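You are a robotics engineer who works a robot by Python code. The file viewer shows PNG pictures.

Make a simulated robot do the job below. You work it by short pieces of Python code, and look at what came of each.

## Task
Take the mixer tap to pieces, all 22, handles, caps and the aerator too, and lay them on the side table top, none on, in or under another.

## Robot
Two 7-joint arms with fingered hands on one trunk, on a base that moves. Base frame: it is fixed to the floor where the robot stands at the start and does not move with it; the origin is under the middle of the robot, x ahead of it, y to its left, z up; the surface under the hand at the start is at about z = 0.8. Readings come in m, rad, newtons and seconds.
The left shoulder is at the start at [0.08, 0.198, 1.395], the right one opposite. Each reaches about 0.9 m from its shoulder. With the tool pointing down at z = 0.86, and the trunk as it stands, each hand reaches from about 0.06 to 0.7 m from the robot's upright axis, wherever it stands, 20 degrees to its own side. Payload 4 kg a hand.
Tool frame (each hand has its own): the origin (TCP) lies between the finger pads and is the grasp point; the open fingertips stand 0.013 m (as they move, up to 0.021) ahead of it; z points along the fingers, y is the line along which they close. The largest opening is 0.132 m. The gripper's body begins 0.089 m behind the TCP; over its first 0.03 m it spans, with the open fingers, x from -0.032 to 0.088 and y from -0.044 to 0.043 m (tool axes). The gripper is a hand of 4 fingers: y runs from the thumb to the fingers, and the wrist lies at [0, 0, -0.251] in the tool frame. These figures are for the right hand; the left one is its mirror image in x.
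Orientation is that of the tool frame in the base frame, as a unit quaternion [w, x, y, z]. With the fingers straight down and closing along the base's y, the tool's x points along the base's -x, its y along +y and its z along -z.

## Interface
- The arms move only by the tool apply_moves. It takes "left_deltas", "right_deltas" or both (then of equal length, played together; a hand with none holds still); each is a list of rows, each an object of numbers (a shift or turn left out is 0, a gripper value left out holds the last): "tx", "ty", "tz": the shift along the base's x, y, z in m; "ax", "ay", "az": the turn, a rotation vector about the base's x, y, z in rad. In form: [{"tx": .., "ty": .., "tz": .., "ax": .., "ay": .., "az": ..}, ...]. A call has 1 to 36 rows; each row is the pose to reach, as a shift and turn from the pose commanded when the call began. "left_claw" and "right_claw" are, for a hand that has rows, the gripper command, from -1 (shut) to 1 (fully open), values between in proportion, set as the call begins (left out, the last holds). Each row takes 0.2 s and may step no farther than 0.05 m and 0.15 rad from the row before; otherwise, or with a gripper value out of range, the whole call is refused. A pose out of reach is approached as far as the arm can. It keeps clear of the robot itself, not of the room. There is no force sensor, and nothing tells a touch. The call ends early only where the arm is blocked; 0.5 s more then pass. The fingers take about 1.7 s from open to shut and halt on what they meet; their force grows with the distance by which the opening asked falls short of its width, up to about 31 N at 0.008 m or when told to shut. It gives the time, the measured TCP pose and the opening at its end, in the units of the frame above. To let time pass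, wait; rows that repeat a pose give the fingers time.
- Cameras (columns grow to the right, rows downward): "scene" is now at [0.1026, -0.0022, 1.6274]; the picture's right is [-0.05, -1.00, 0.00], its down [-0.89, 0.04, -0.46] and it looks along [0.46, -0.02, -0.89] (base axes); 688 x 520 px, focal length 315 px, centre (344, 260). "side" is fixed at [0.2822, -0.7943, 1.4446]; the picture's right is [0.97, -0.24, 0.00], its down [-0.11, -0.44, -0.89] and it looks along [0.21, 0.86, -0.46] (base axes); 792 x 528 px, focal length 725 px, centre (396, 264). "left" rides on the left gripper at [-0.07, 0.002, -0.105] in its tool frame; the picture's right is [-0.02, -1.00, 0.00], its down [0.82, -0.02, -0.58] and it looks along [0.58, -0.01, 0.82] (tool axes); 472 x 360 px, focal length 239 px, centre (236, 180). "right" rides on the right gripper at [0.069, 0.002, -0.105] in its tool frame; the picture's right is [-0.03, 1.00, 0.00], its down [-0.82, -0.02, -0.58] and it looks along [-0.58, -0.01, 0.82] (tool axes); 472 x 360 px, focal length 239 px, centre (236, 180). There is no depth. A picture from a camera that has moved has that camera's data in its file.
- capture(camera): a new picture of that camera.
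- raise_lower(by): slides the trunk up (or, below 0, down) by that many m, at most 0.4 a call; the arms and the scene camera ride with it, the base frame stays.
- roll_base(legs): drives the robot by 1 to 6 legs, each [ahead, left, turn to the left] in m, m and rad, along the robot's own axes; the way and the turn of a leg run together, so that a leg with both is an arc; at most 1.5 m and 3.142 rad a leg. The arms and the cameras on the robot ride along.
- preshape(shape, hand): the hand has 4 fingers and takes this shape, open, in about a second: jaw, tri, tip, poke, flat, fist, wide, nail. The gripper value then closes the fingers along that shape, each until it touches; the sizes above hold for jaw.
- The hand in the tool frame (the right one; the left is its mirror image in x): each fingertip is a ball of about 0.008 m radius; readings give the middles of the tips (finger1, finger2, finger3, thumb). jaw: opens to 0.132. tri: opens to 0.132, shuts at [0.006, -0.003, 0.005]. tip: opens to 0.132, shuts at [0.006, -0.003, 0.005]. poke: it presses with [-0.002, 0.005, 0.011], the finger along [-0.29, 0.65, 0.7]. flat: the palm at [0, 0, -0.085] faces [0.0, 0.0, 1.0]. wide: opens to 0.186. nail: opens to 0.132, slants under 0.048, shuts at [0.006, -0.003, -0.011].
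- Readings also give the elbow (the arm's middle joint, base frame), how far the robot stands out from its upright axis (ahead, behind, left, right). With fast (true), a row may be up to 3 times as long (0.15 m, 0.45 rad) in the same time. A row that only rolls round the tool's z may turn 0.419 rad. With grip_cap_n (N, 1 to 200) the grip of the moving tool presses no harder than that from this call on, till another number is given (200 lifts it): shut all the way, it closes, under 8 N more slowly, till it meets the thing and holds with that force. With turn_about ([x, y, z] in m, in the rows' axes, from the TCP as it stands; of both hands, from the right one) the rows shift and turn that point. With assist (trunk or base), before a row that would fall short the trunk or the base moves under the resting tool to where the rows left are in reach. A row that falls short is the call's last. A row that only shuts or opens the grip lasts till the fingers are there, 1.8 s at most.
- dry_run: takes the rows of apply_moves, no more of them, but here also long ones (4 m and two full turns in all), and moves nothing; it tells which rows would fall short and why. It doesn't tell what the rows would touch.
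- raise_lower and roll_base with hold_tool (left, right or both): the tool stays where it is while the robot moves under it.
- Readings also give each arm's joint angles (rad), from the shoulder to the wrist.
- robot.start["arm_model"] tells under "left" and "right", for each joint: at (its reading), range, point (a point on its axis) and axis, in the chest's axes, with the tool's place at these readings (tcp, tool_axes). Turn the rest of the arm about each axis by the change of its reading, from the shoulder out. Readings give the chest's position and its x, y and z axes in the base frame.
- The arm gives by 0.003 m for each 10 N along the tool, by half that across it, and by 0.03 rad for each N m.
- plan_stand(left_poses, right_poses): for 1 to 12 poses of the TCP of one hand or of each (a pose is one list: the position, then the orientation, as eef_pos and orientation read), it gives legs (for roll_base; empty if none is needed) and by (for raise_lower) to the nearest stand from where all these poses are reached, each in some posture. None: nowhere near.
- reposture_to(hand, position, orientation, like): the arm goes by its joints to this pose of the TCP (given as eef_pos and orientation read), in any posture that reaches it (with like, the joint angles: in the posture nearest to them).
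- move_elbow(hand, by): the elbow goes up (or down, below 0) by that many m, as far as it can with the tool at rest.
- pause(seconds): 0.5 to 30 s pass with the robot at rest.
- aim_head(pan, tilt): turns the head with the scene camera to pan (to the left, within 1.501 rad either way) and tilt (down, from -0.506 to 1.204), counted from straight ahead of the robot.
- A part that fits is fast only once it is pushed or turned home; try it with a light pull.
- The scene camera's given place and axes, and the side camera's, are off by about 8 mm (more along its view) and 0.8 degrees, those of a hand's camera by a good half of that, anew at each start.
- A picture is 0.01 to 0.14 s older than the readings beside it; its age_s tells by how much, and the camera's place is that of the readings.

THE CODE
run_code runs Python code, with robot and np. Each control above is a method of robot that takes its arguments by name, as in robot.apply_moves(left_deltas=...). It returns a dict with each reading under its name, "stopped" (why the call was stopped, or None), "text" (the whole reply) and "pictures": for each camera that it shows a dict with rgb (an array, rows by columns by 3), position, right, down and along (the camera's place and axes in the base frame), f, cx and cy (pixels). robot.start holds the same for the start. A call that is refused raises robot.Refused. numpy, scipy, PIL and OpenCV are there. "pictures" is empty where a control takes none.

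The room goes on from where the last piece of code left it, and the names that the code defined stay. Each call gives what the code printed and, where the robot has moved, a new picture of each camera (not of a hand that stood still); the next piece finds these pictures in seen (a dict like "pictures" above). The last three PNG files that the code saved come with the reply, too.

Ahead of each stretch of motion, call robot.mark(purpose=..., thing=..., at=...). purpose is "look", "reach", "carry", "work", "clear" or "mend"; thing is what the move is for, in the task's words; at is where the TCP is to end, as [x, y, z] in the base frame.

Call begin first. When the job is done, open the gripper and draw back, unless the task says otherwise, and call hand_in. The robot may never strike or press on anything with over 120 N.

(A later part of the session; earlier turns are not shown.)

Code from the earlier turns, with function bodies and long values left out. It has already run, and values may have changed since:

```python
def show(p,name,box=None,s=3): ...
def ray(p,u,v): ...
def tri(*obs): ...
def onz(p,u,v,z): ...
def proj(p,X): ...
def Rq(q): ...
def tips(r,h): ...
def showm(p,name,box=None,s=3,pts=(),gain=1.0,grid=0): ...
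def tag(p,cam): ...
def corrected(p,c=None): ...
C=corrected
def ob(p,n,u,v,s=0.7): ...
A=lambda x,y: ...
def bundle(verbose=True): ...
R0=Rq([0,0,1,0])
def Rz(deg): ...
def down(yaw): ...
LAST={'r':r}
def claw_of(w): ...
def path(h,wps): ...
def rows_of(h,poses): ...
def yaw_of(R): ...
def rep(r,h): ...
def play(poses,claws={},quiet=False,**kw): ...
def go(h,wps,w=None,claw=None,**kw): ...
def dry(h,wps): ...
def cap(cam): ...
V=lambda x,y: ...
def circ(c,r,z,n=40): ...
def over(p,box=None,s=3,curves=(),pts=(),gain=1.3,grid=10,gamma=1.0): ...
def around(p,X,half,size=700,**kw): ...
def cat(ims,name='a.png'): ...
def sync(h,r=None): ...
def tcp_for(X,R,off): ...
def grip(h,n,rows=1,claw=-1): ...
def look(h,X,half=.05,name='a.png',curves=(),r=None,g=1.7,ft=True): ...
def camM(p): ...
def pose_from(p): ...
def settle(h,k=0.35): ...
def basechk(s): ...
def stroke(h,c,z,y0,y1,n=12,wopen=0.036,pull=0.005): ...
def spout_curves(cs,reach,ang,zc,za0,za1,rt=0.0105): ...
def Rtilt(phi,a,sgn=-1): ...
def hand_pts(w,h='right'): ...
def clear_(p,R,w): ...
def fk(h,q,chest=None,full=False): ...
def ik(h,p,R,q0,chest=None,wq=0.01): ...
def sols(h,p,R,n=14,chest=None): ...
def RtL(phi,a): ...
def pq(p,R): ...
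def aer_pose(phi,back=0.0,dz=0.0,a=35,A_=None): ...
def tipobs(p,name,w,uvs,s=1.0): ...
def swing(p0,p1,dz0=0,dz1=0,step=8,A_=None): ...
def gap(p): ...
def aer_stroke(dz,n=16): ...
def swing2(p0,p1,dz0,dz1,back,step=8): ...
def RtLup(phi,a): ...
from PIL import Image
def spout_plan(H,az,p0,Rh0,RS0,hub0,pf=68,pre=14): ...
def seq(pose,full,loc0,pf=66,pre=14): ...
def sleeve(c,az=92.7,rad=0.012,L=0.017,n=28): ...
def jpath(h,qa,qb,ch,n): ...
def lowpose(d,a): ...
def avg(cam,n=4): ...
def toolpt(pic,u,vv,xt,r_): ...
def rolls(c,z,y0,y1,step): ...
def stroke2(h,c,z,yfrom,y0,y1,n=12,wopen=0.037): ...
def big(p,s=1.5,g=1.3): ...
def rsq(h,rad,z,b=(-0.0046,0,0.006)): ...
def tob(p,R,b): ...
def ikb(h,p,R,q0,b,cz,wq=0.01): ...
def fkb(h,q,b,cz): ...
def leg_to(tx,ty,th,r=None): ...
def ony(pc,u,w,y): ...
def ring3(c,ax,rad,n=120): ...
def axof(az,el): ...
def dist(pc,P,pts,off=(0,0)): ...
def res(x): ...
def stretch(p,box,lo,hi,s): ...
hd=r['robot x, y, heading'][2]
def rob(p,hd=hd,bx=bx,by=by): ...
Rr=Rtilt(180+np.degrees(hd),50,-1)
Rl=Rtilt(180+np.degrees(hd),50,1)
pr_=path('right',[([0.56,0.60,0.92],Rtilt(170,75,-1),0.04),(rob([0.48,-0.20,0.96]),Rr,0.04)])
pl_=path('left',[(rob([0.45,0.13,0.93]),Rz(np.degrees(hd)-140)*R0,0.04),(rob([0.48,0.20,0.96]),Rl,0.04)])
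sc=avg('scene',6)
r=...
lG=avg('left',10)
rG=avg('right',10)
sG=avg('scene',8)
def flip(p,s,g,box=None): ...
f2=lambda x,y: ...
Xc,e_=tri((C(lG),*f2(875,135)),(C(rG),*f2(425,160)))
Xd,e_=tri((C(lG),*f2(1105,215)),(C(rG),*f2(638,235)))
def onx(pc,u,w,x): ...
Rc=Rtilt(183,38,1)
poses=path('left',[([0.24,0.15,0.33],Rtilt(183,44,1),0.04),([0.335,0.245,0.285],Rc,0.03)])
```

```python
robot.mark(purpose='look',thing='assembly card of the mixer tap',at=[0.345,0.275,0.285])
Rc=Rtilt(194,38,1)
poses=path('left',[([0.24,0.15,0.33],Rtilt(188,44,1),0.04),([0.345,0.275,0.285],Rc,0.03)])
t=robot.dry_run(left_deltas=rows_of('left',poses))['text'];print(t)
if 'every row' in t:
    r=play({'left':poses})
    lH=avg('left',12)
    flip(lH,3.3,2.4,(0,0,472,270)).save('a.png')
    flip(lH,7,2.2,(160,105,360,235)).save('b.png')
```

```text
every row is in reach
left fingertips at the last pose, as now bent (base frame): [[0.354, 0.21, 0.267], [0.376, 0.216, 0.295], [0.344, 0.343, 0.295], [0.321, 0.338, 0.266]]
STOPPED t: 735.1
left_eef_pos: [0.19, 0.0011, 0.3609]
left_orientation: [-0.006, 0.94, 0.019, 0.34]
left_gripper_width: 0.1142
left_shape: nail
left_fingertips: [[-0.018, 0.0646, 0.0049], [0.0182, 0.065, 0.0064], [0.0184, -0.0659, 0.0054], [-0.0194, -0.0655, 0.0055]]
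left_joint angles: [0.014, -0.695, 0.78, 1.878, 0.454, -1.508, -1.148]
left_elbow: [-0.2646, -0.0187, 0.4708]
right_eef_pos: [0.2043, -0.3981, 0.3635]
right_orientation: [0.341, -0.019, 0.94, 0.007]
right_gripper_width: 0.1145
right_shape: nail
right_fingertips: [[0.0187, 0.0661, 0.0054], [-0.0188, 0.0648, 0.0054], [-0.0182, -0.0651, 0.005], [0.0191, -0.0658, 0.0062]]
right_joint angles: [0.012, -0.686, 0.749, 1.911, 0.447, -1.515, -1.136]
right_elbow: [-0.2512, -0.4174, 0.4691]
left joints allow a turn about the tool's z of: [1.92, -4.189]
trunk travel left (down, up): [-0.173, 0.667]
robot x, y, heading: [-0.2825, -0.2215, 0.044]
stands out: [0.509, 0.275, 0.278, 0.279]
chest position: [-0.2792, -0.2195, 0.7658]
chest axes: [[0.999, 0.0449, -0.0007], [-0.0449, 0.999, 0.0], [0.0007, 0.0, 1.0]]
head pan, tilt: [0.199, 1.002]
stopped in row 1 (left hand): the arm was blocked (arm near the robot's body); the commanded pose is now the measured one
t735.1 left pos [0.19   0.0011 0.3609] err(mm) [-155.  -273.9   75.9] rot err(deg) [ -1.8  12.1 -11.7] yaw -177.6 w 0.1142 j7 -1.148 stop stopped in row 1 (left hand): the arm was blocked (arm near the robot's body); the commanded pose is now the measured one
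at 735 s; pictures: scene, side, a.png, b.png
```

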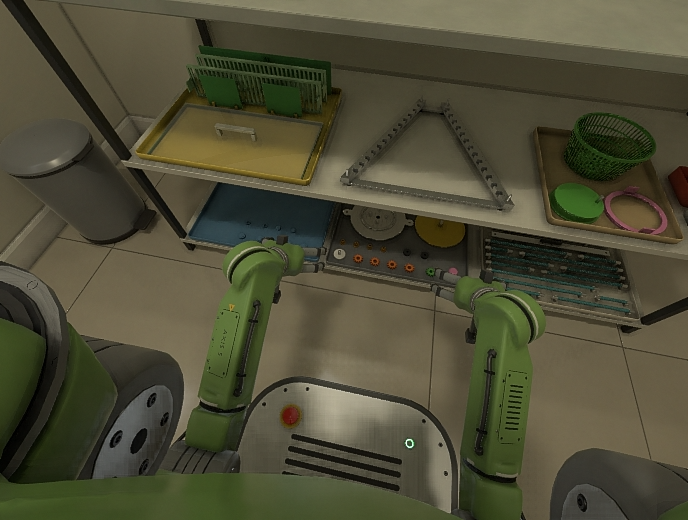

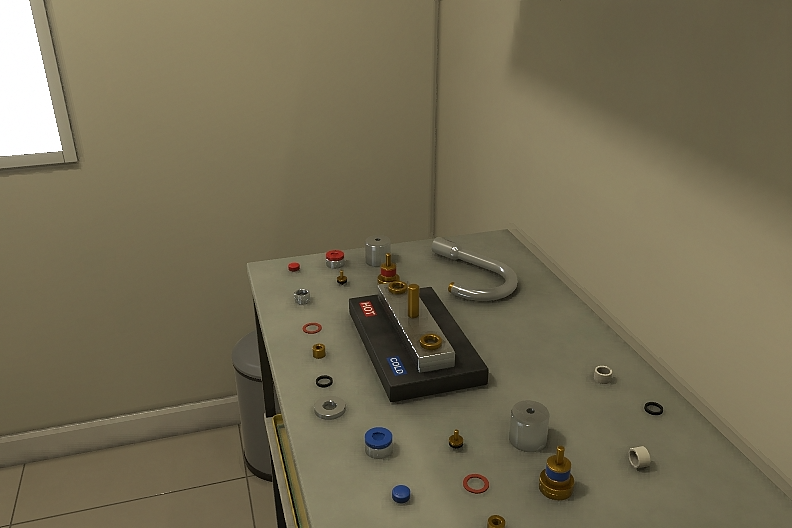

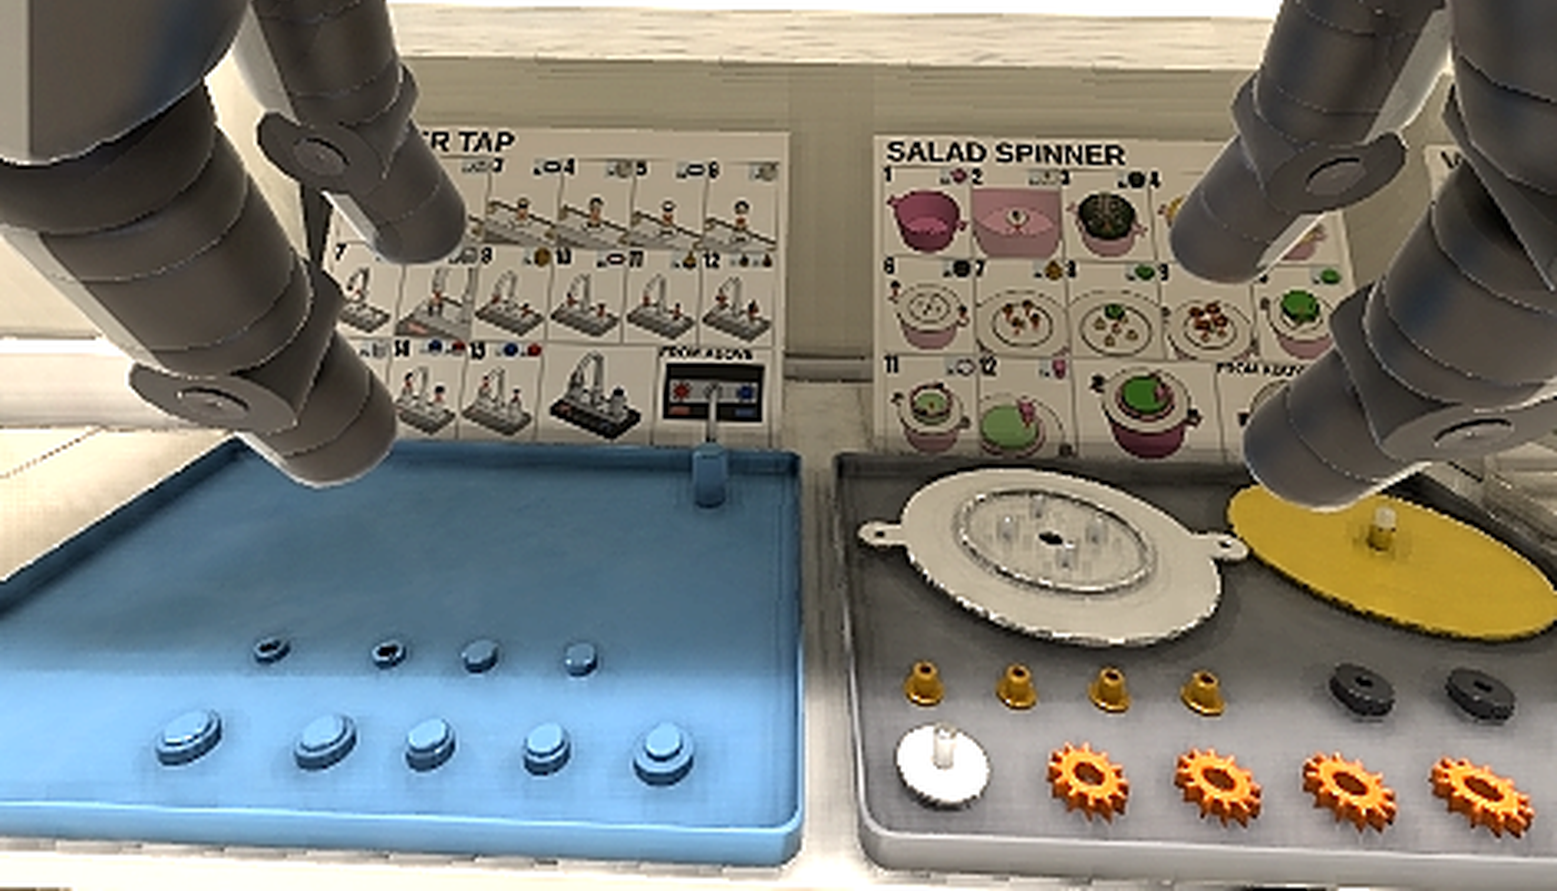

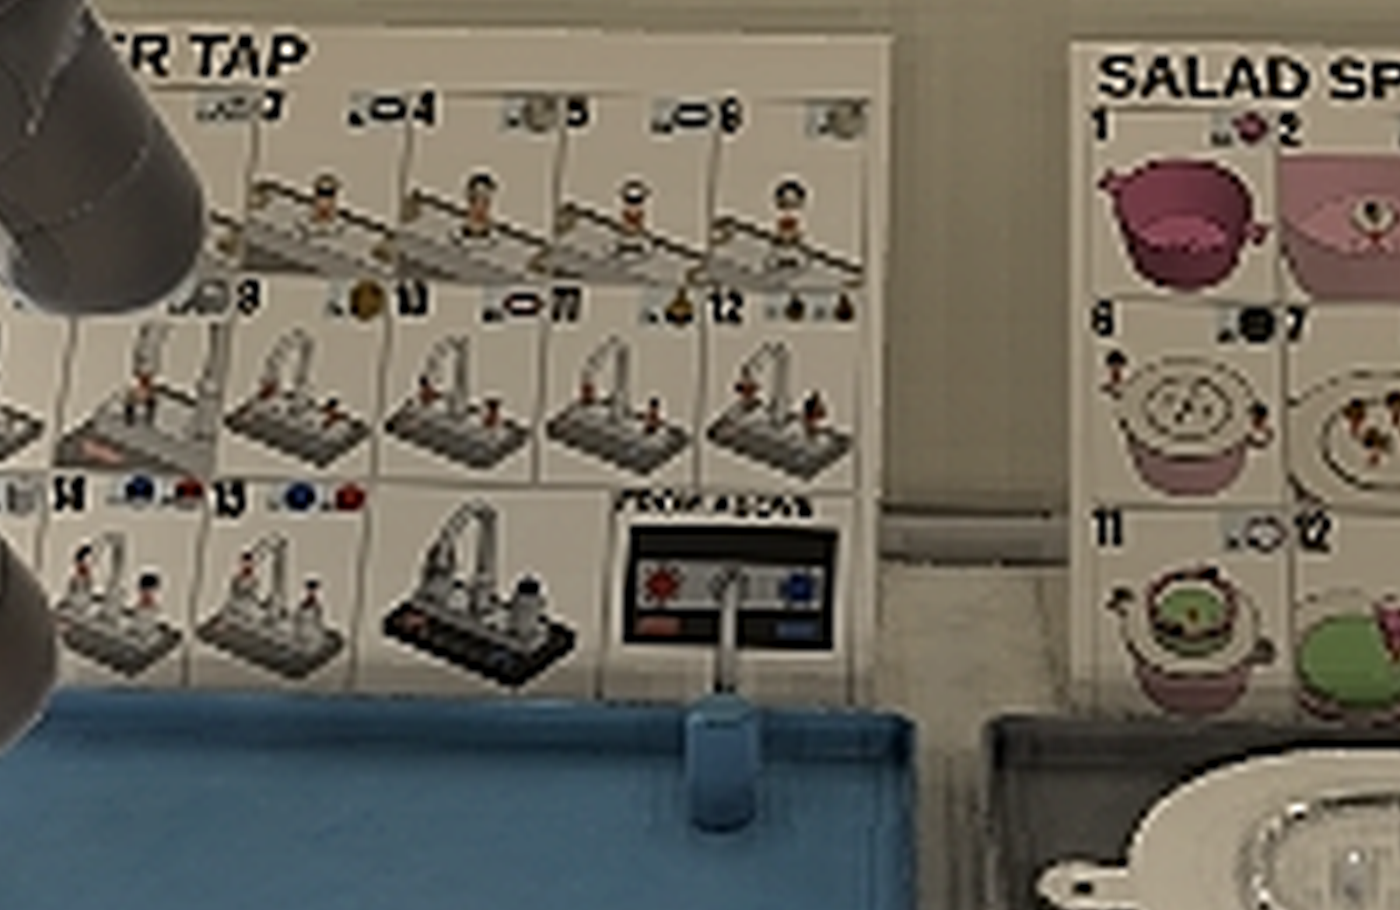

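```python
r=robot.roll_base(legs=[leg_to(-0.25,0.09,0.047)]);LAST['r']=r;sync('left');sync('right')
print(r['stopped'],r['robot x, y, heading'],r['left_eef_pos'],r['right_eef_pos'],r['chest position'])
lH=avg('left',12)
flip(lH,3.3,2.4,(0,0,472,270)).save('a.png')
def flipz(p,box,s,g):
    a=np.clip(p['rgb'][box[1]:box[3],box[0]:box[2]]*g,0,255).astype(np.uint8)
    return Image.fromarray(a).resize((a.shape[1]*s,a.shape[0]*s),Image.LANCZOS).rotate(180)
flipz(lH,(125,115,325,245),7,2.3).save('b.png')
```

```text
None [-0.2453, 0.0922, 0.045] [0.2212, 0.3141, 0.3605] [0.2369, -0.0852, 0.3631] [-0.2462, 0.0928, 0.765]
at 737 s; pictures: scene, right, left, side, a.png, b.png
```

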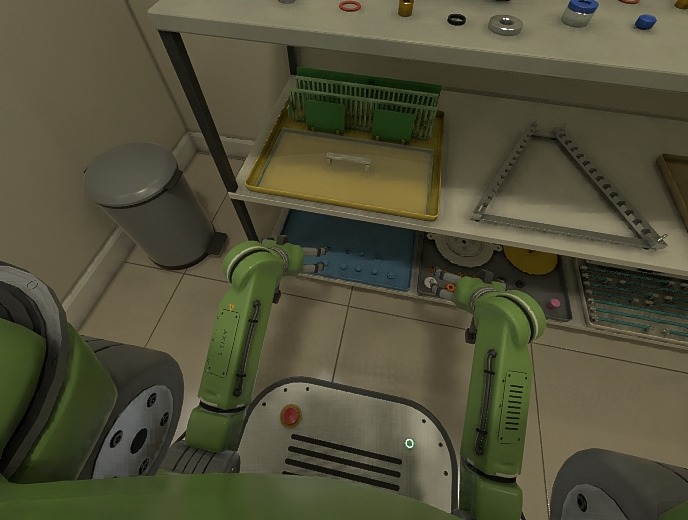

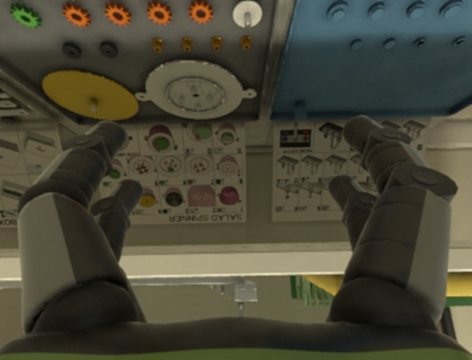

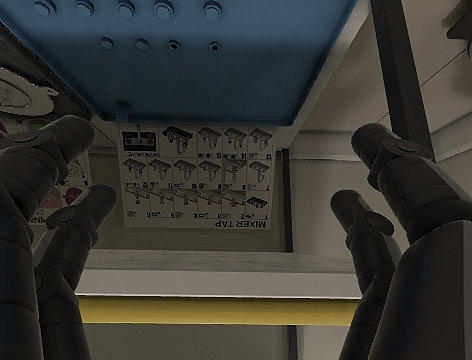

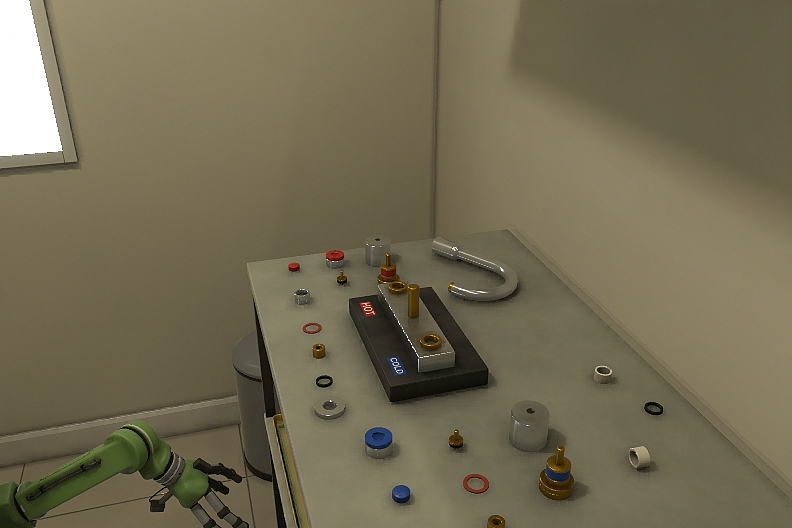

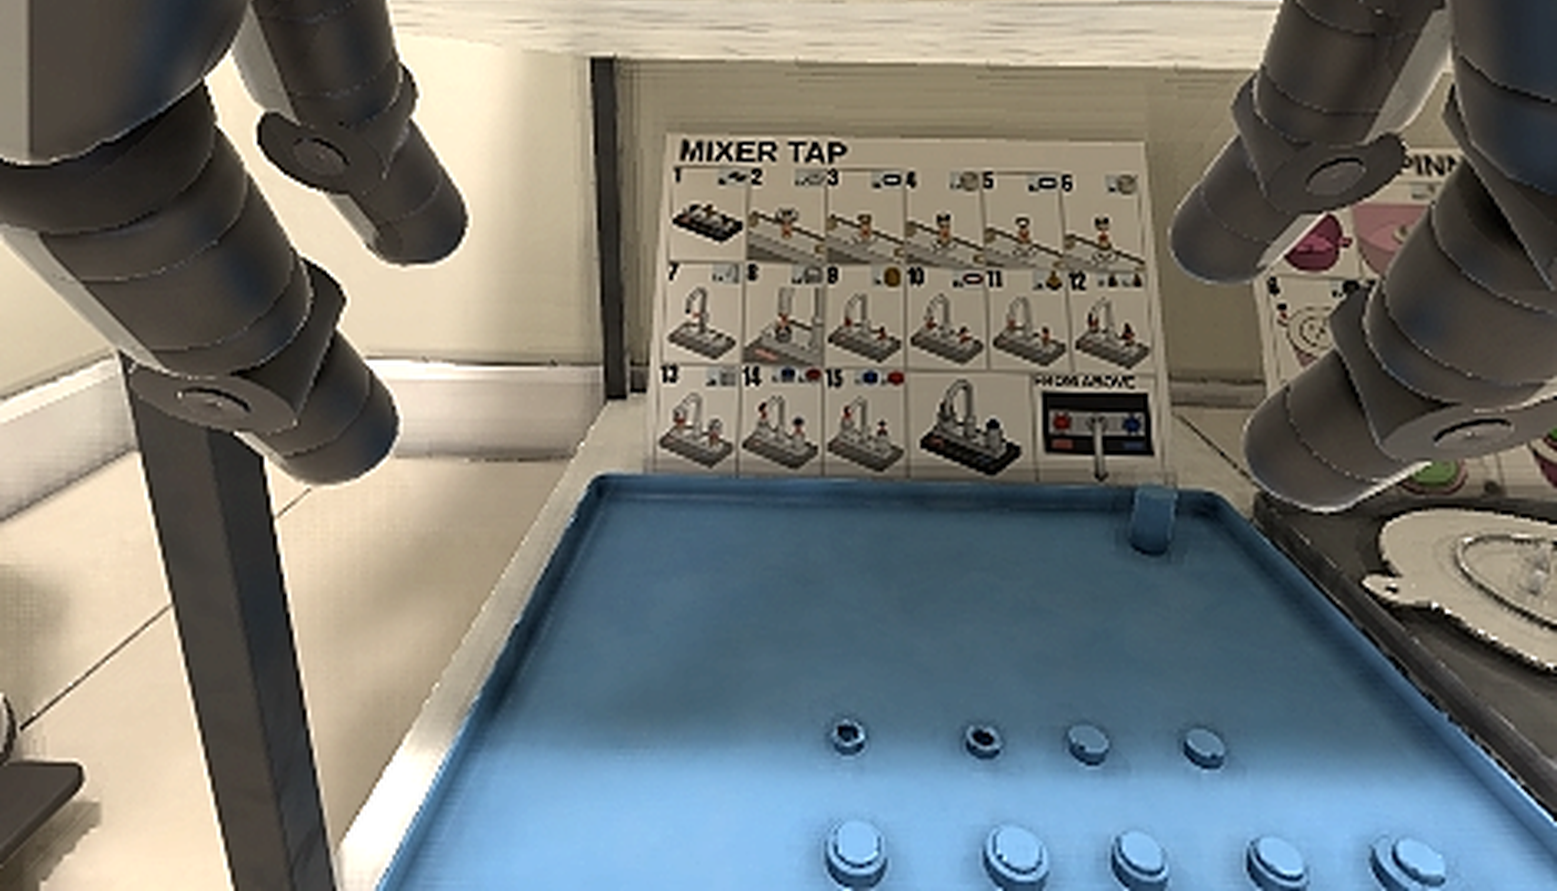

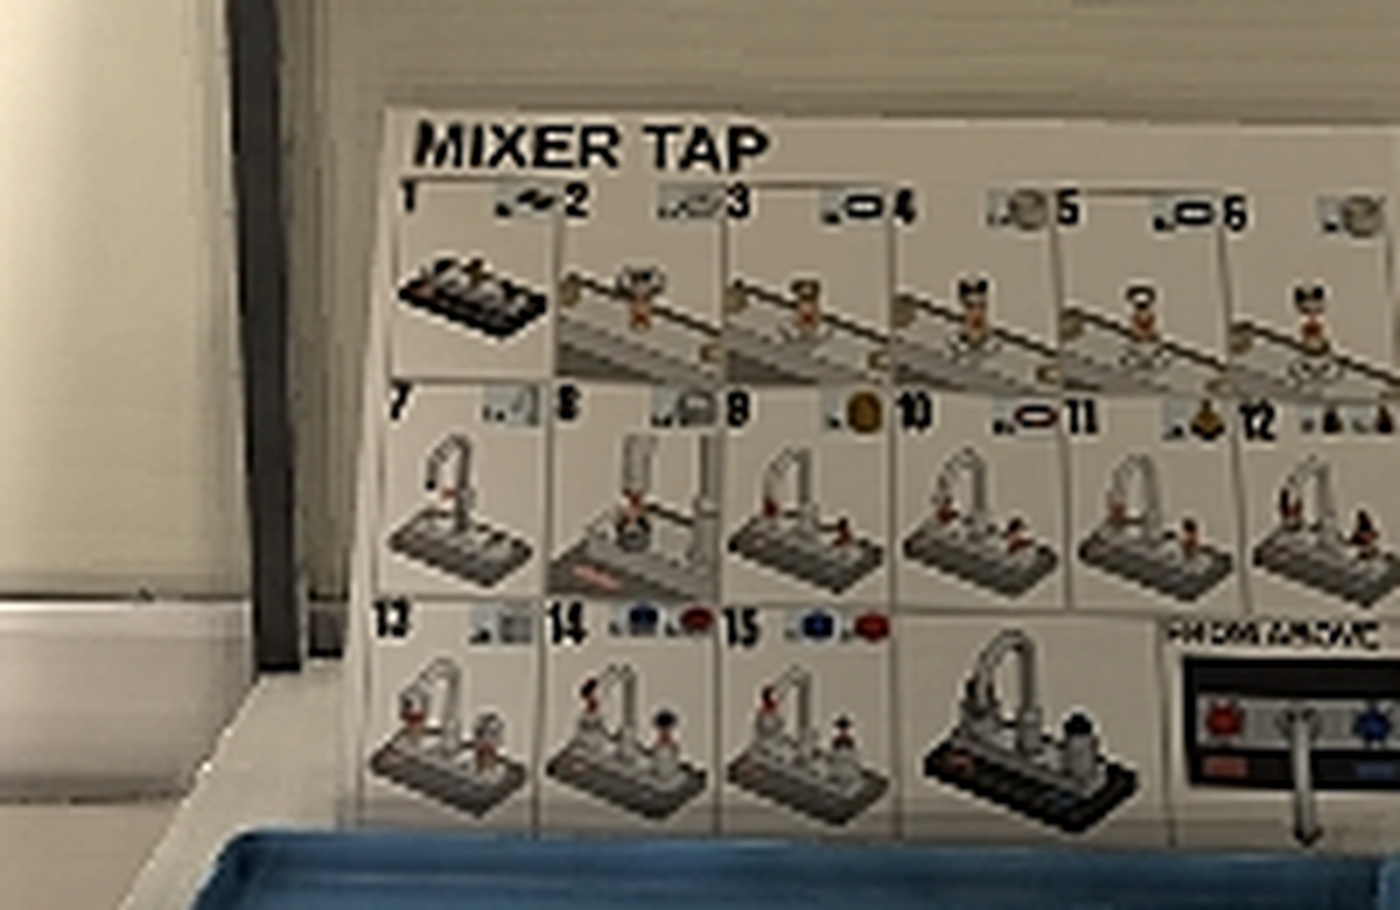

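```python
robot.mark(purpose='clear',thing='mixer tap pieces on the side table',at=[0.22,0.31,0.76])
r=robot.raise_lower(by=0.4);LAST['r']=r;sync('left');sync('right')
print(r['stopped'],r['left_eef_pos'],r['right_eef_pos'],r['left_gripper_width'],r['right_gripper_width'])
sc=avg('scene',8);sd=avg('side',8)
over(sc,(200,70,580,300),4,gain=1.6).save('a.png')
over(sd,(240,215,720,528),3.2,gain=1.6).save('b.png')
```

```text
None [0.2226, 0.3151, 0.7613] [0.2373, -0.0838, 0.7631] 0.1142 0.1145
at 743 s; pictures: scene, right, left, side, a.png, b.png
```

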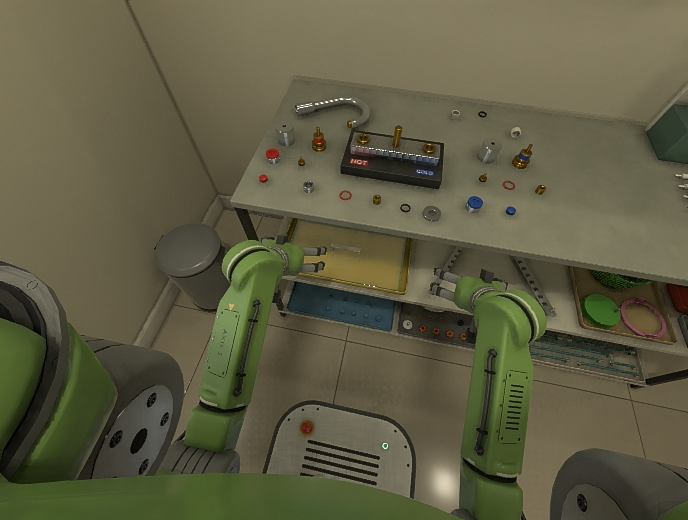

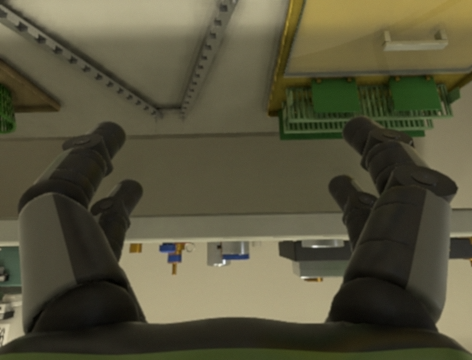

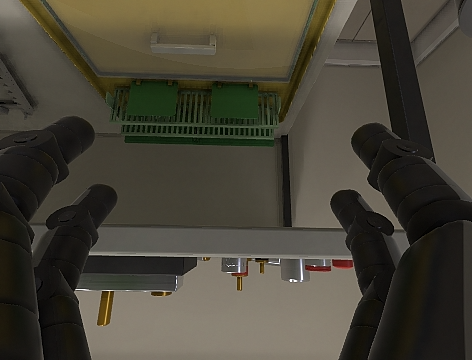

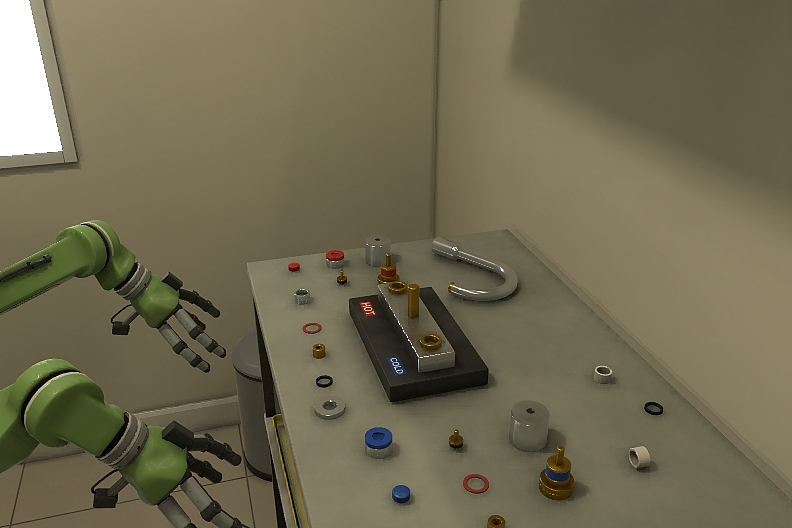

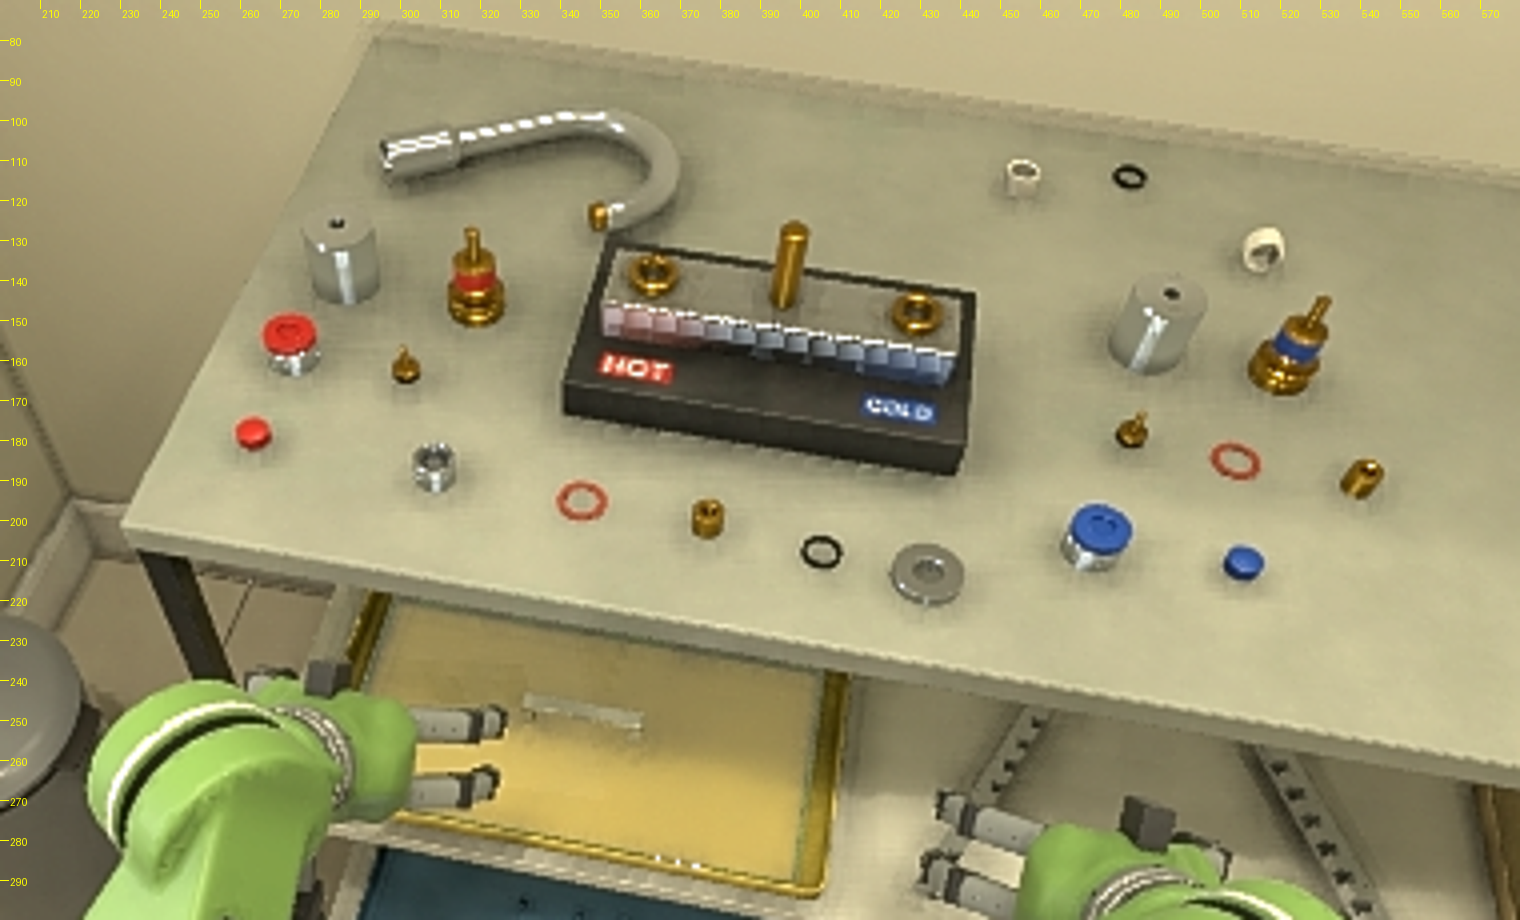

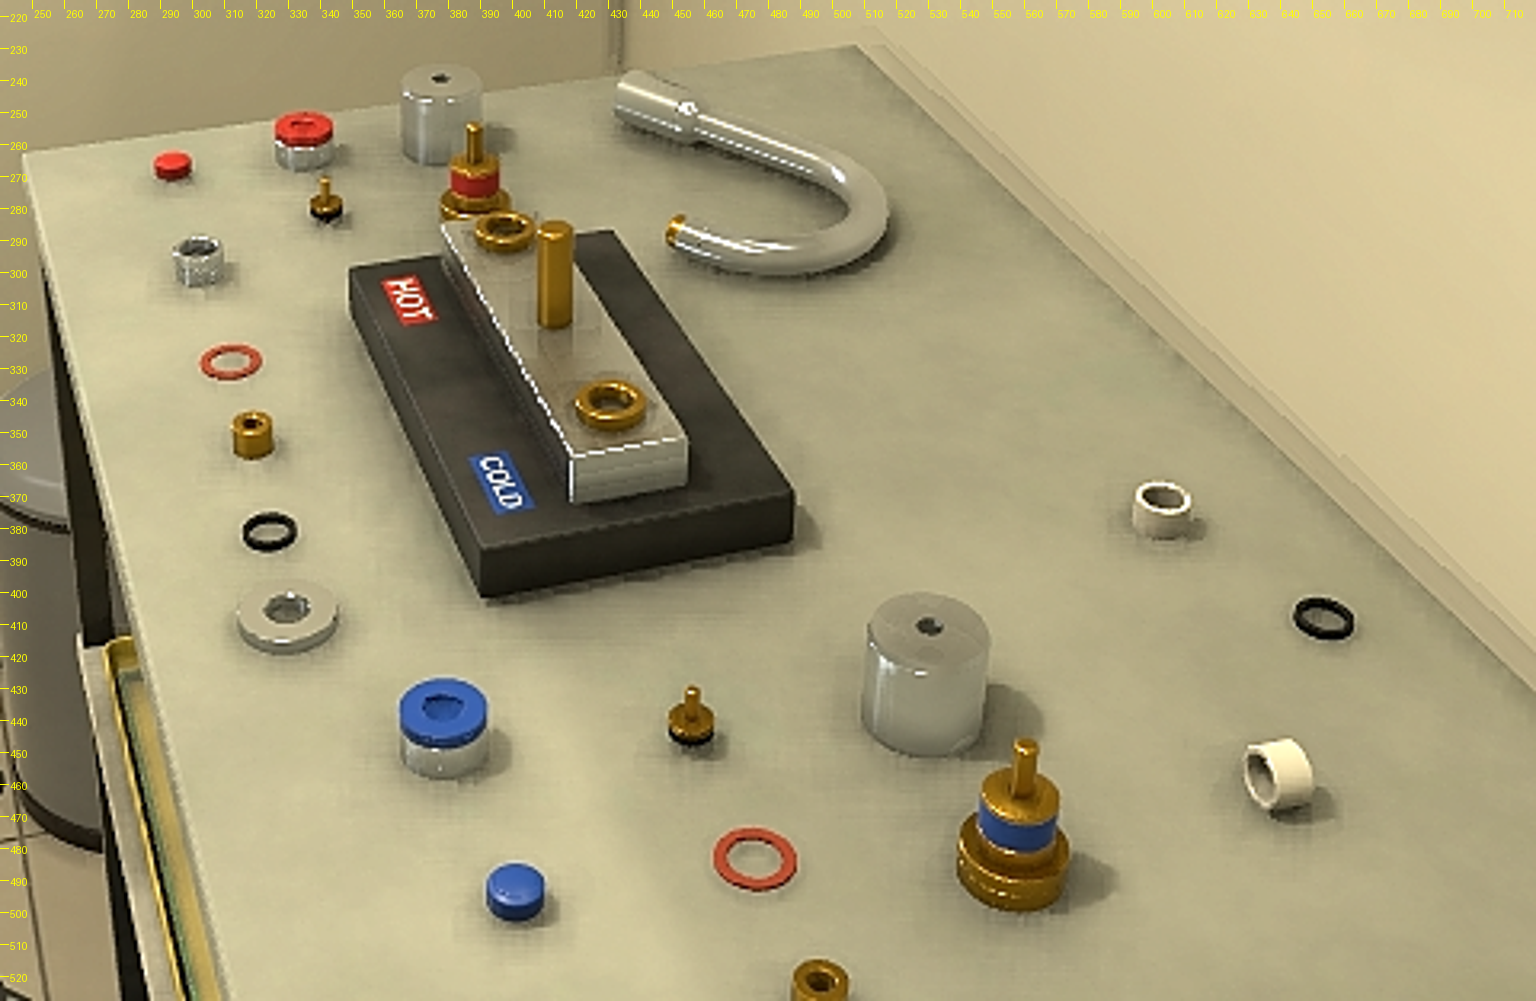

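Request:
hand_in()

```text
Handed in.
```

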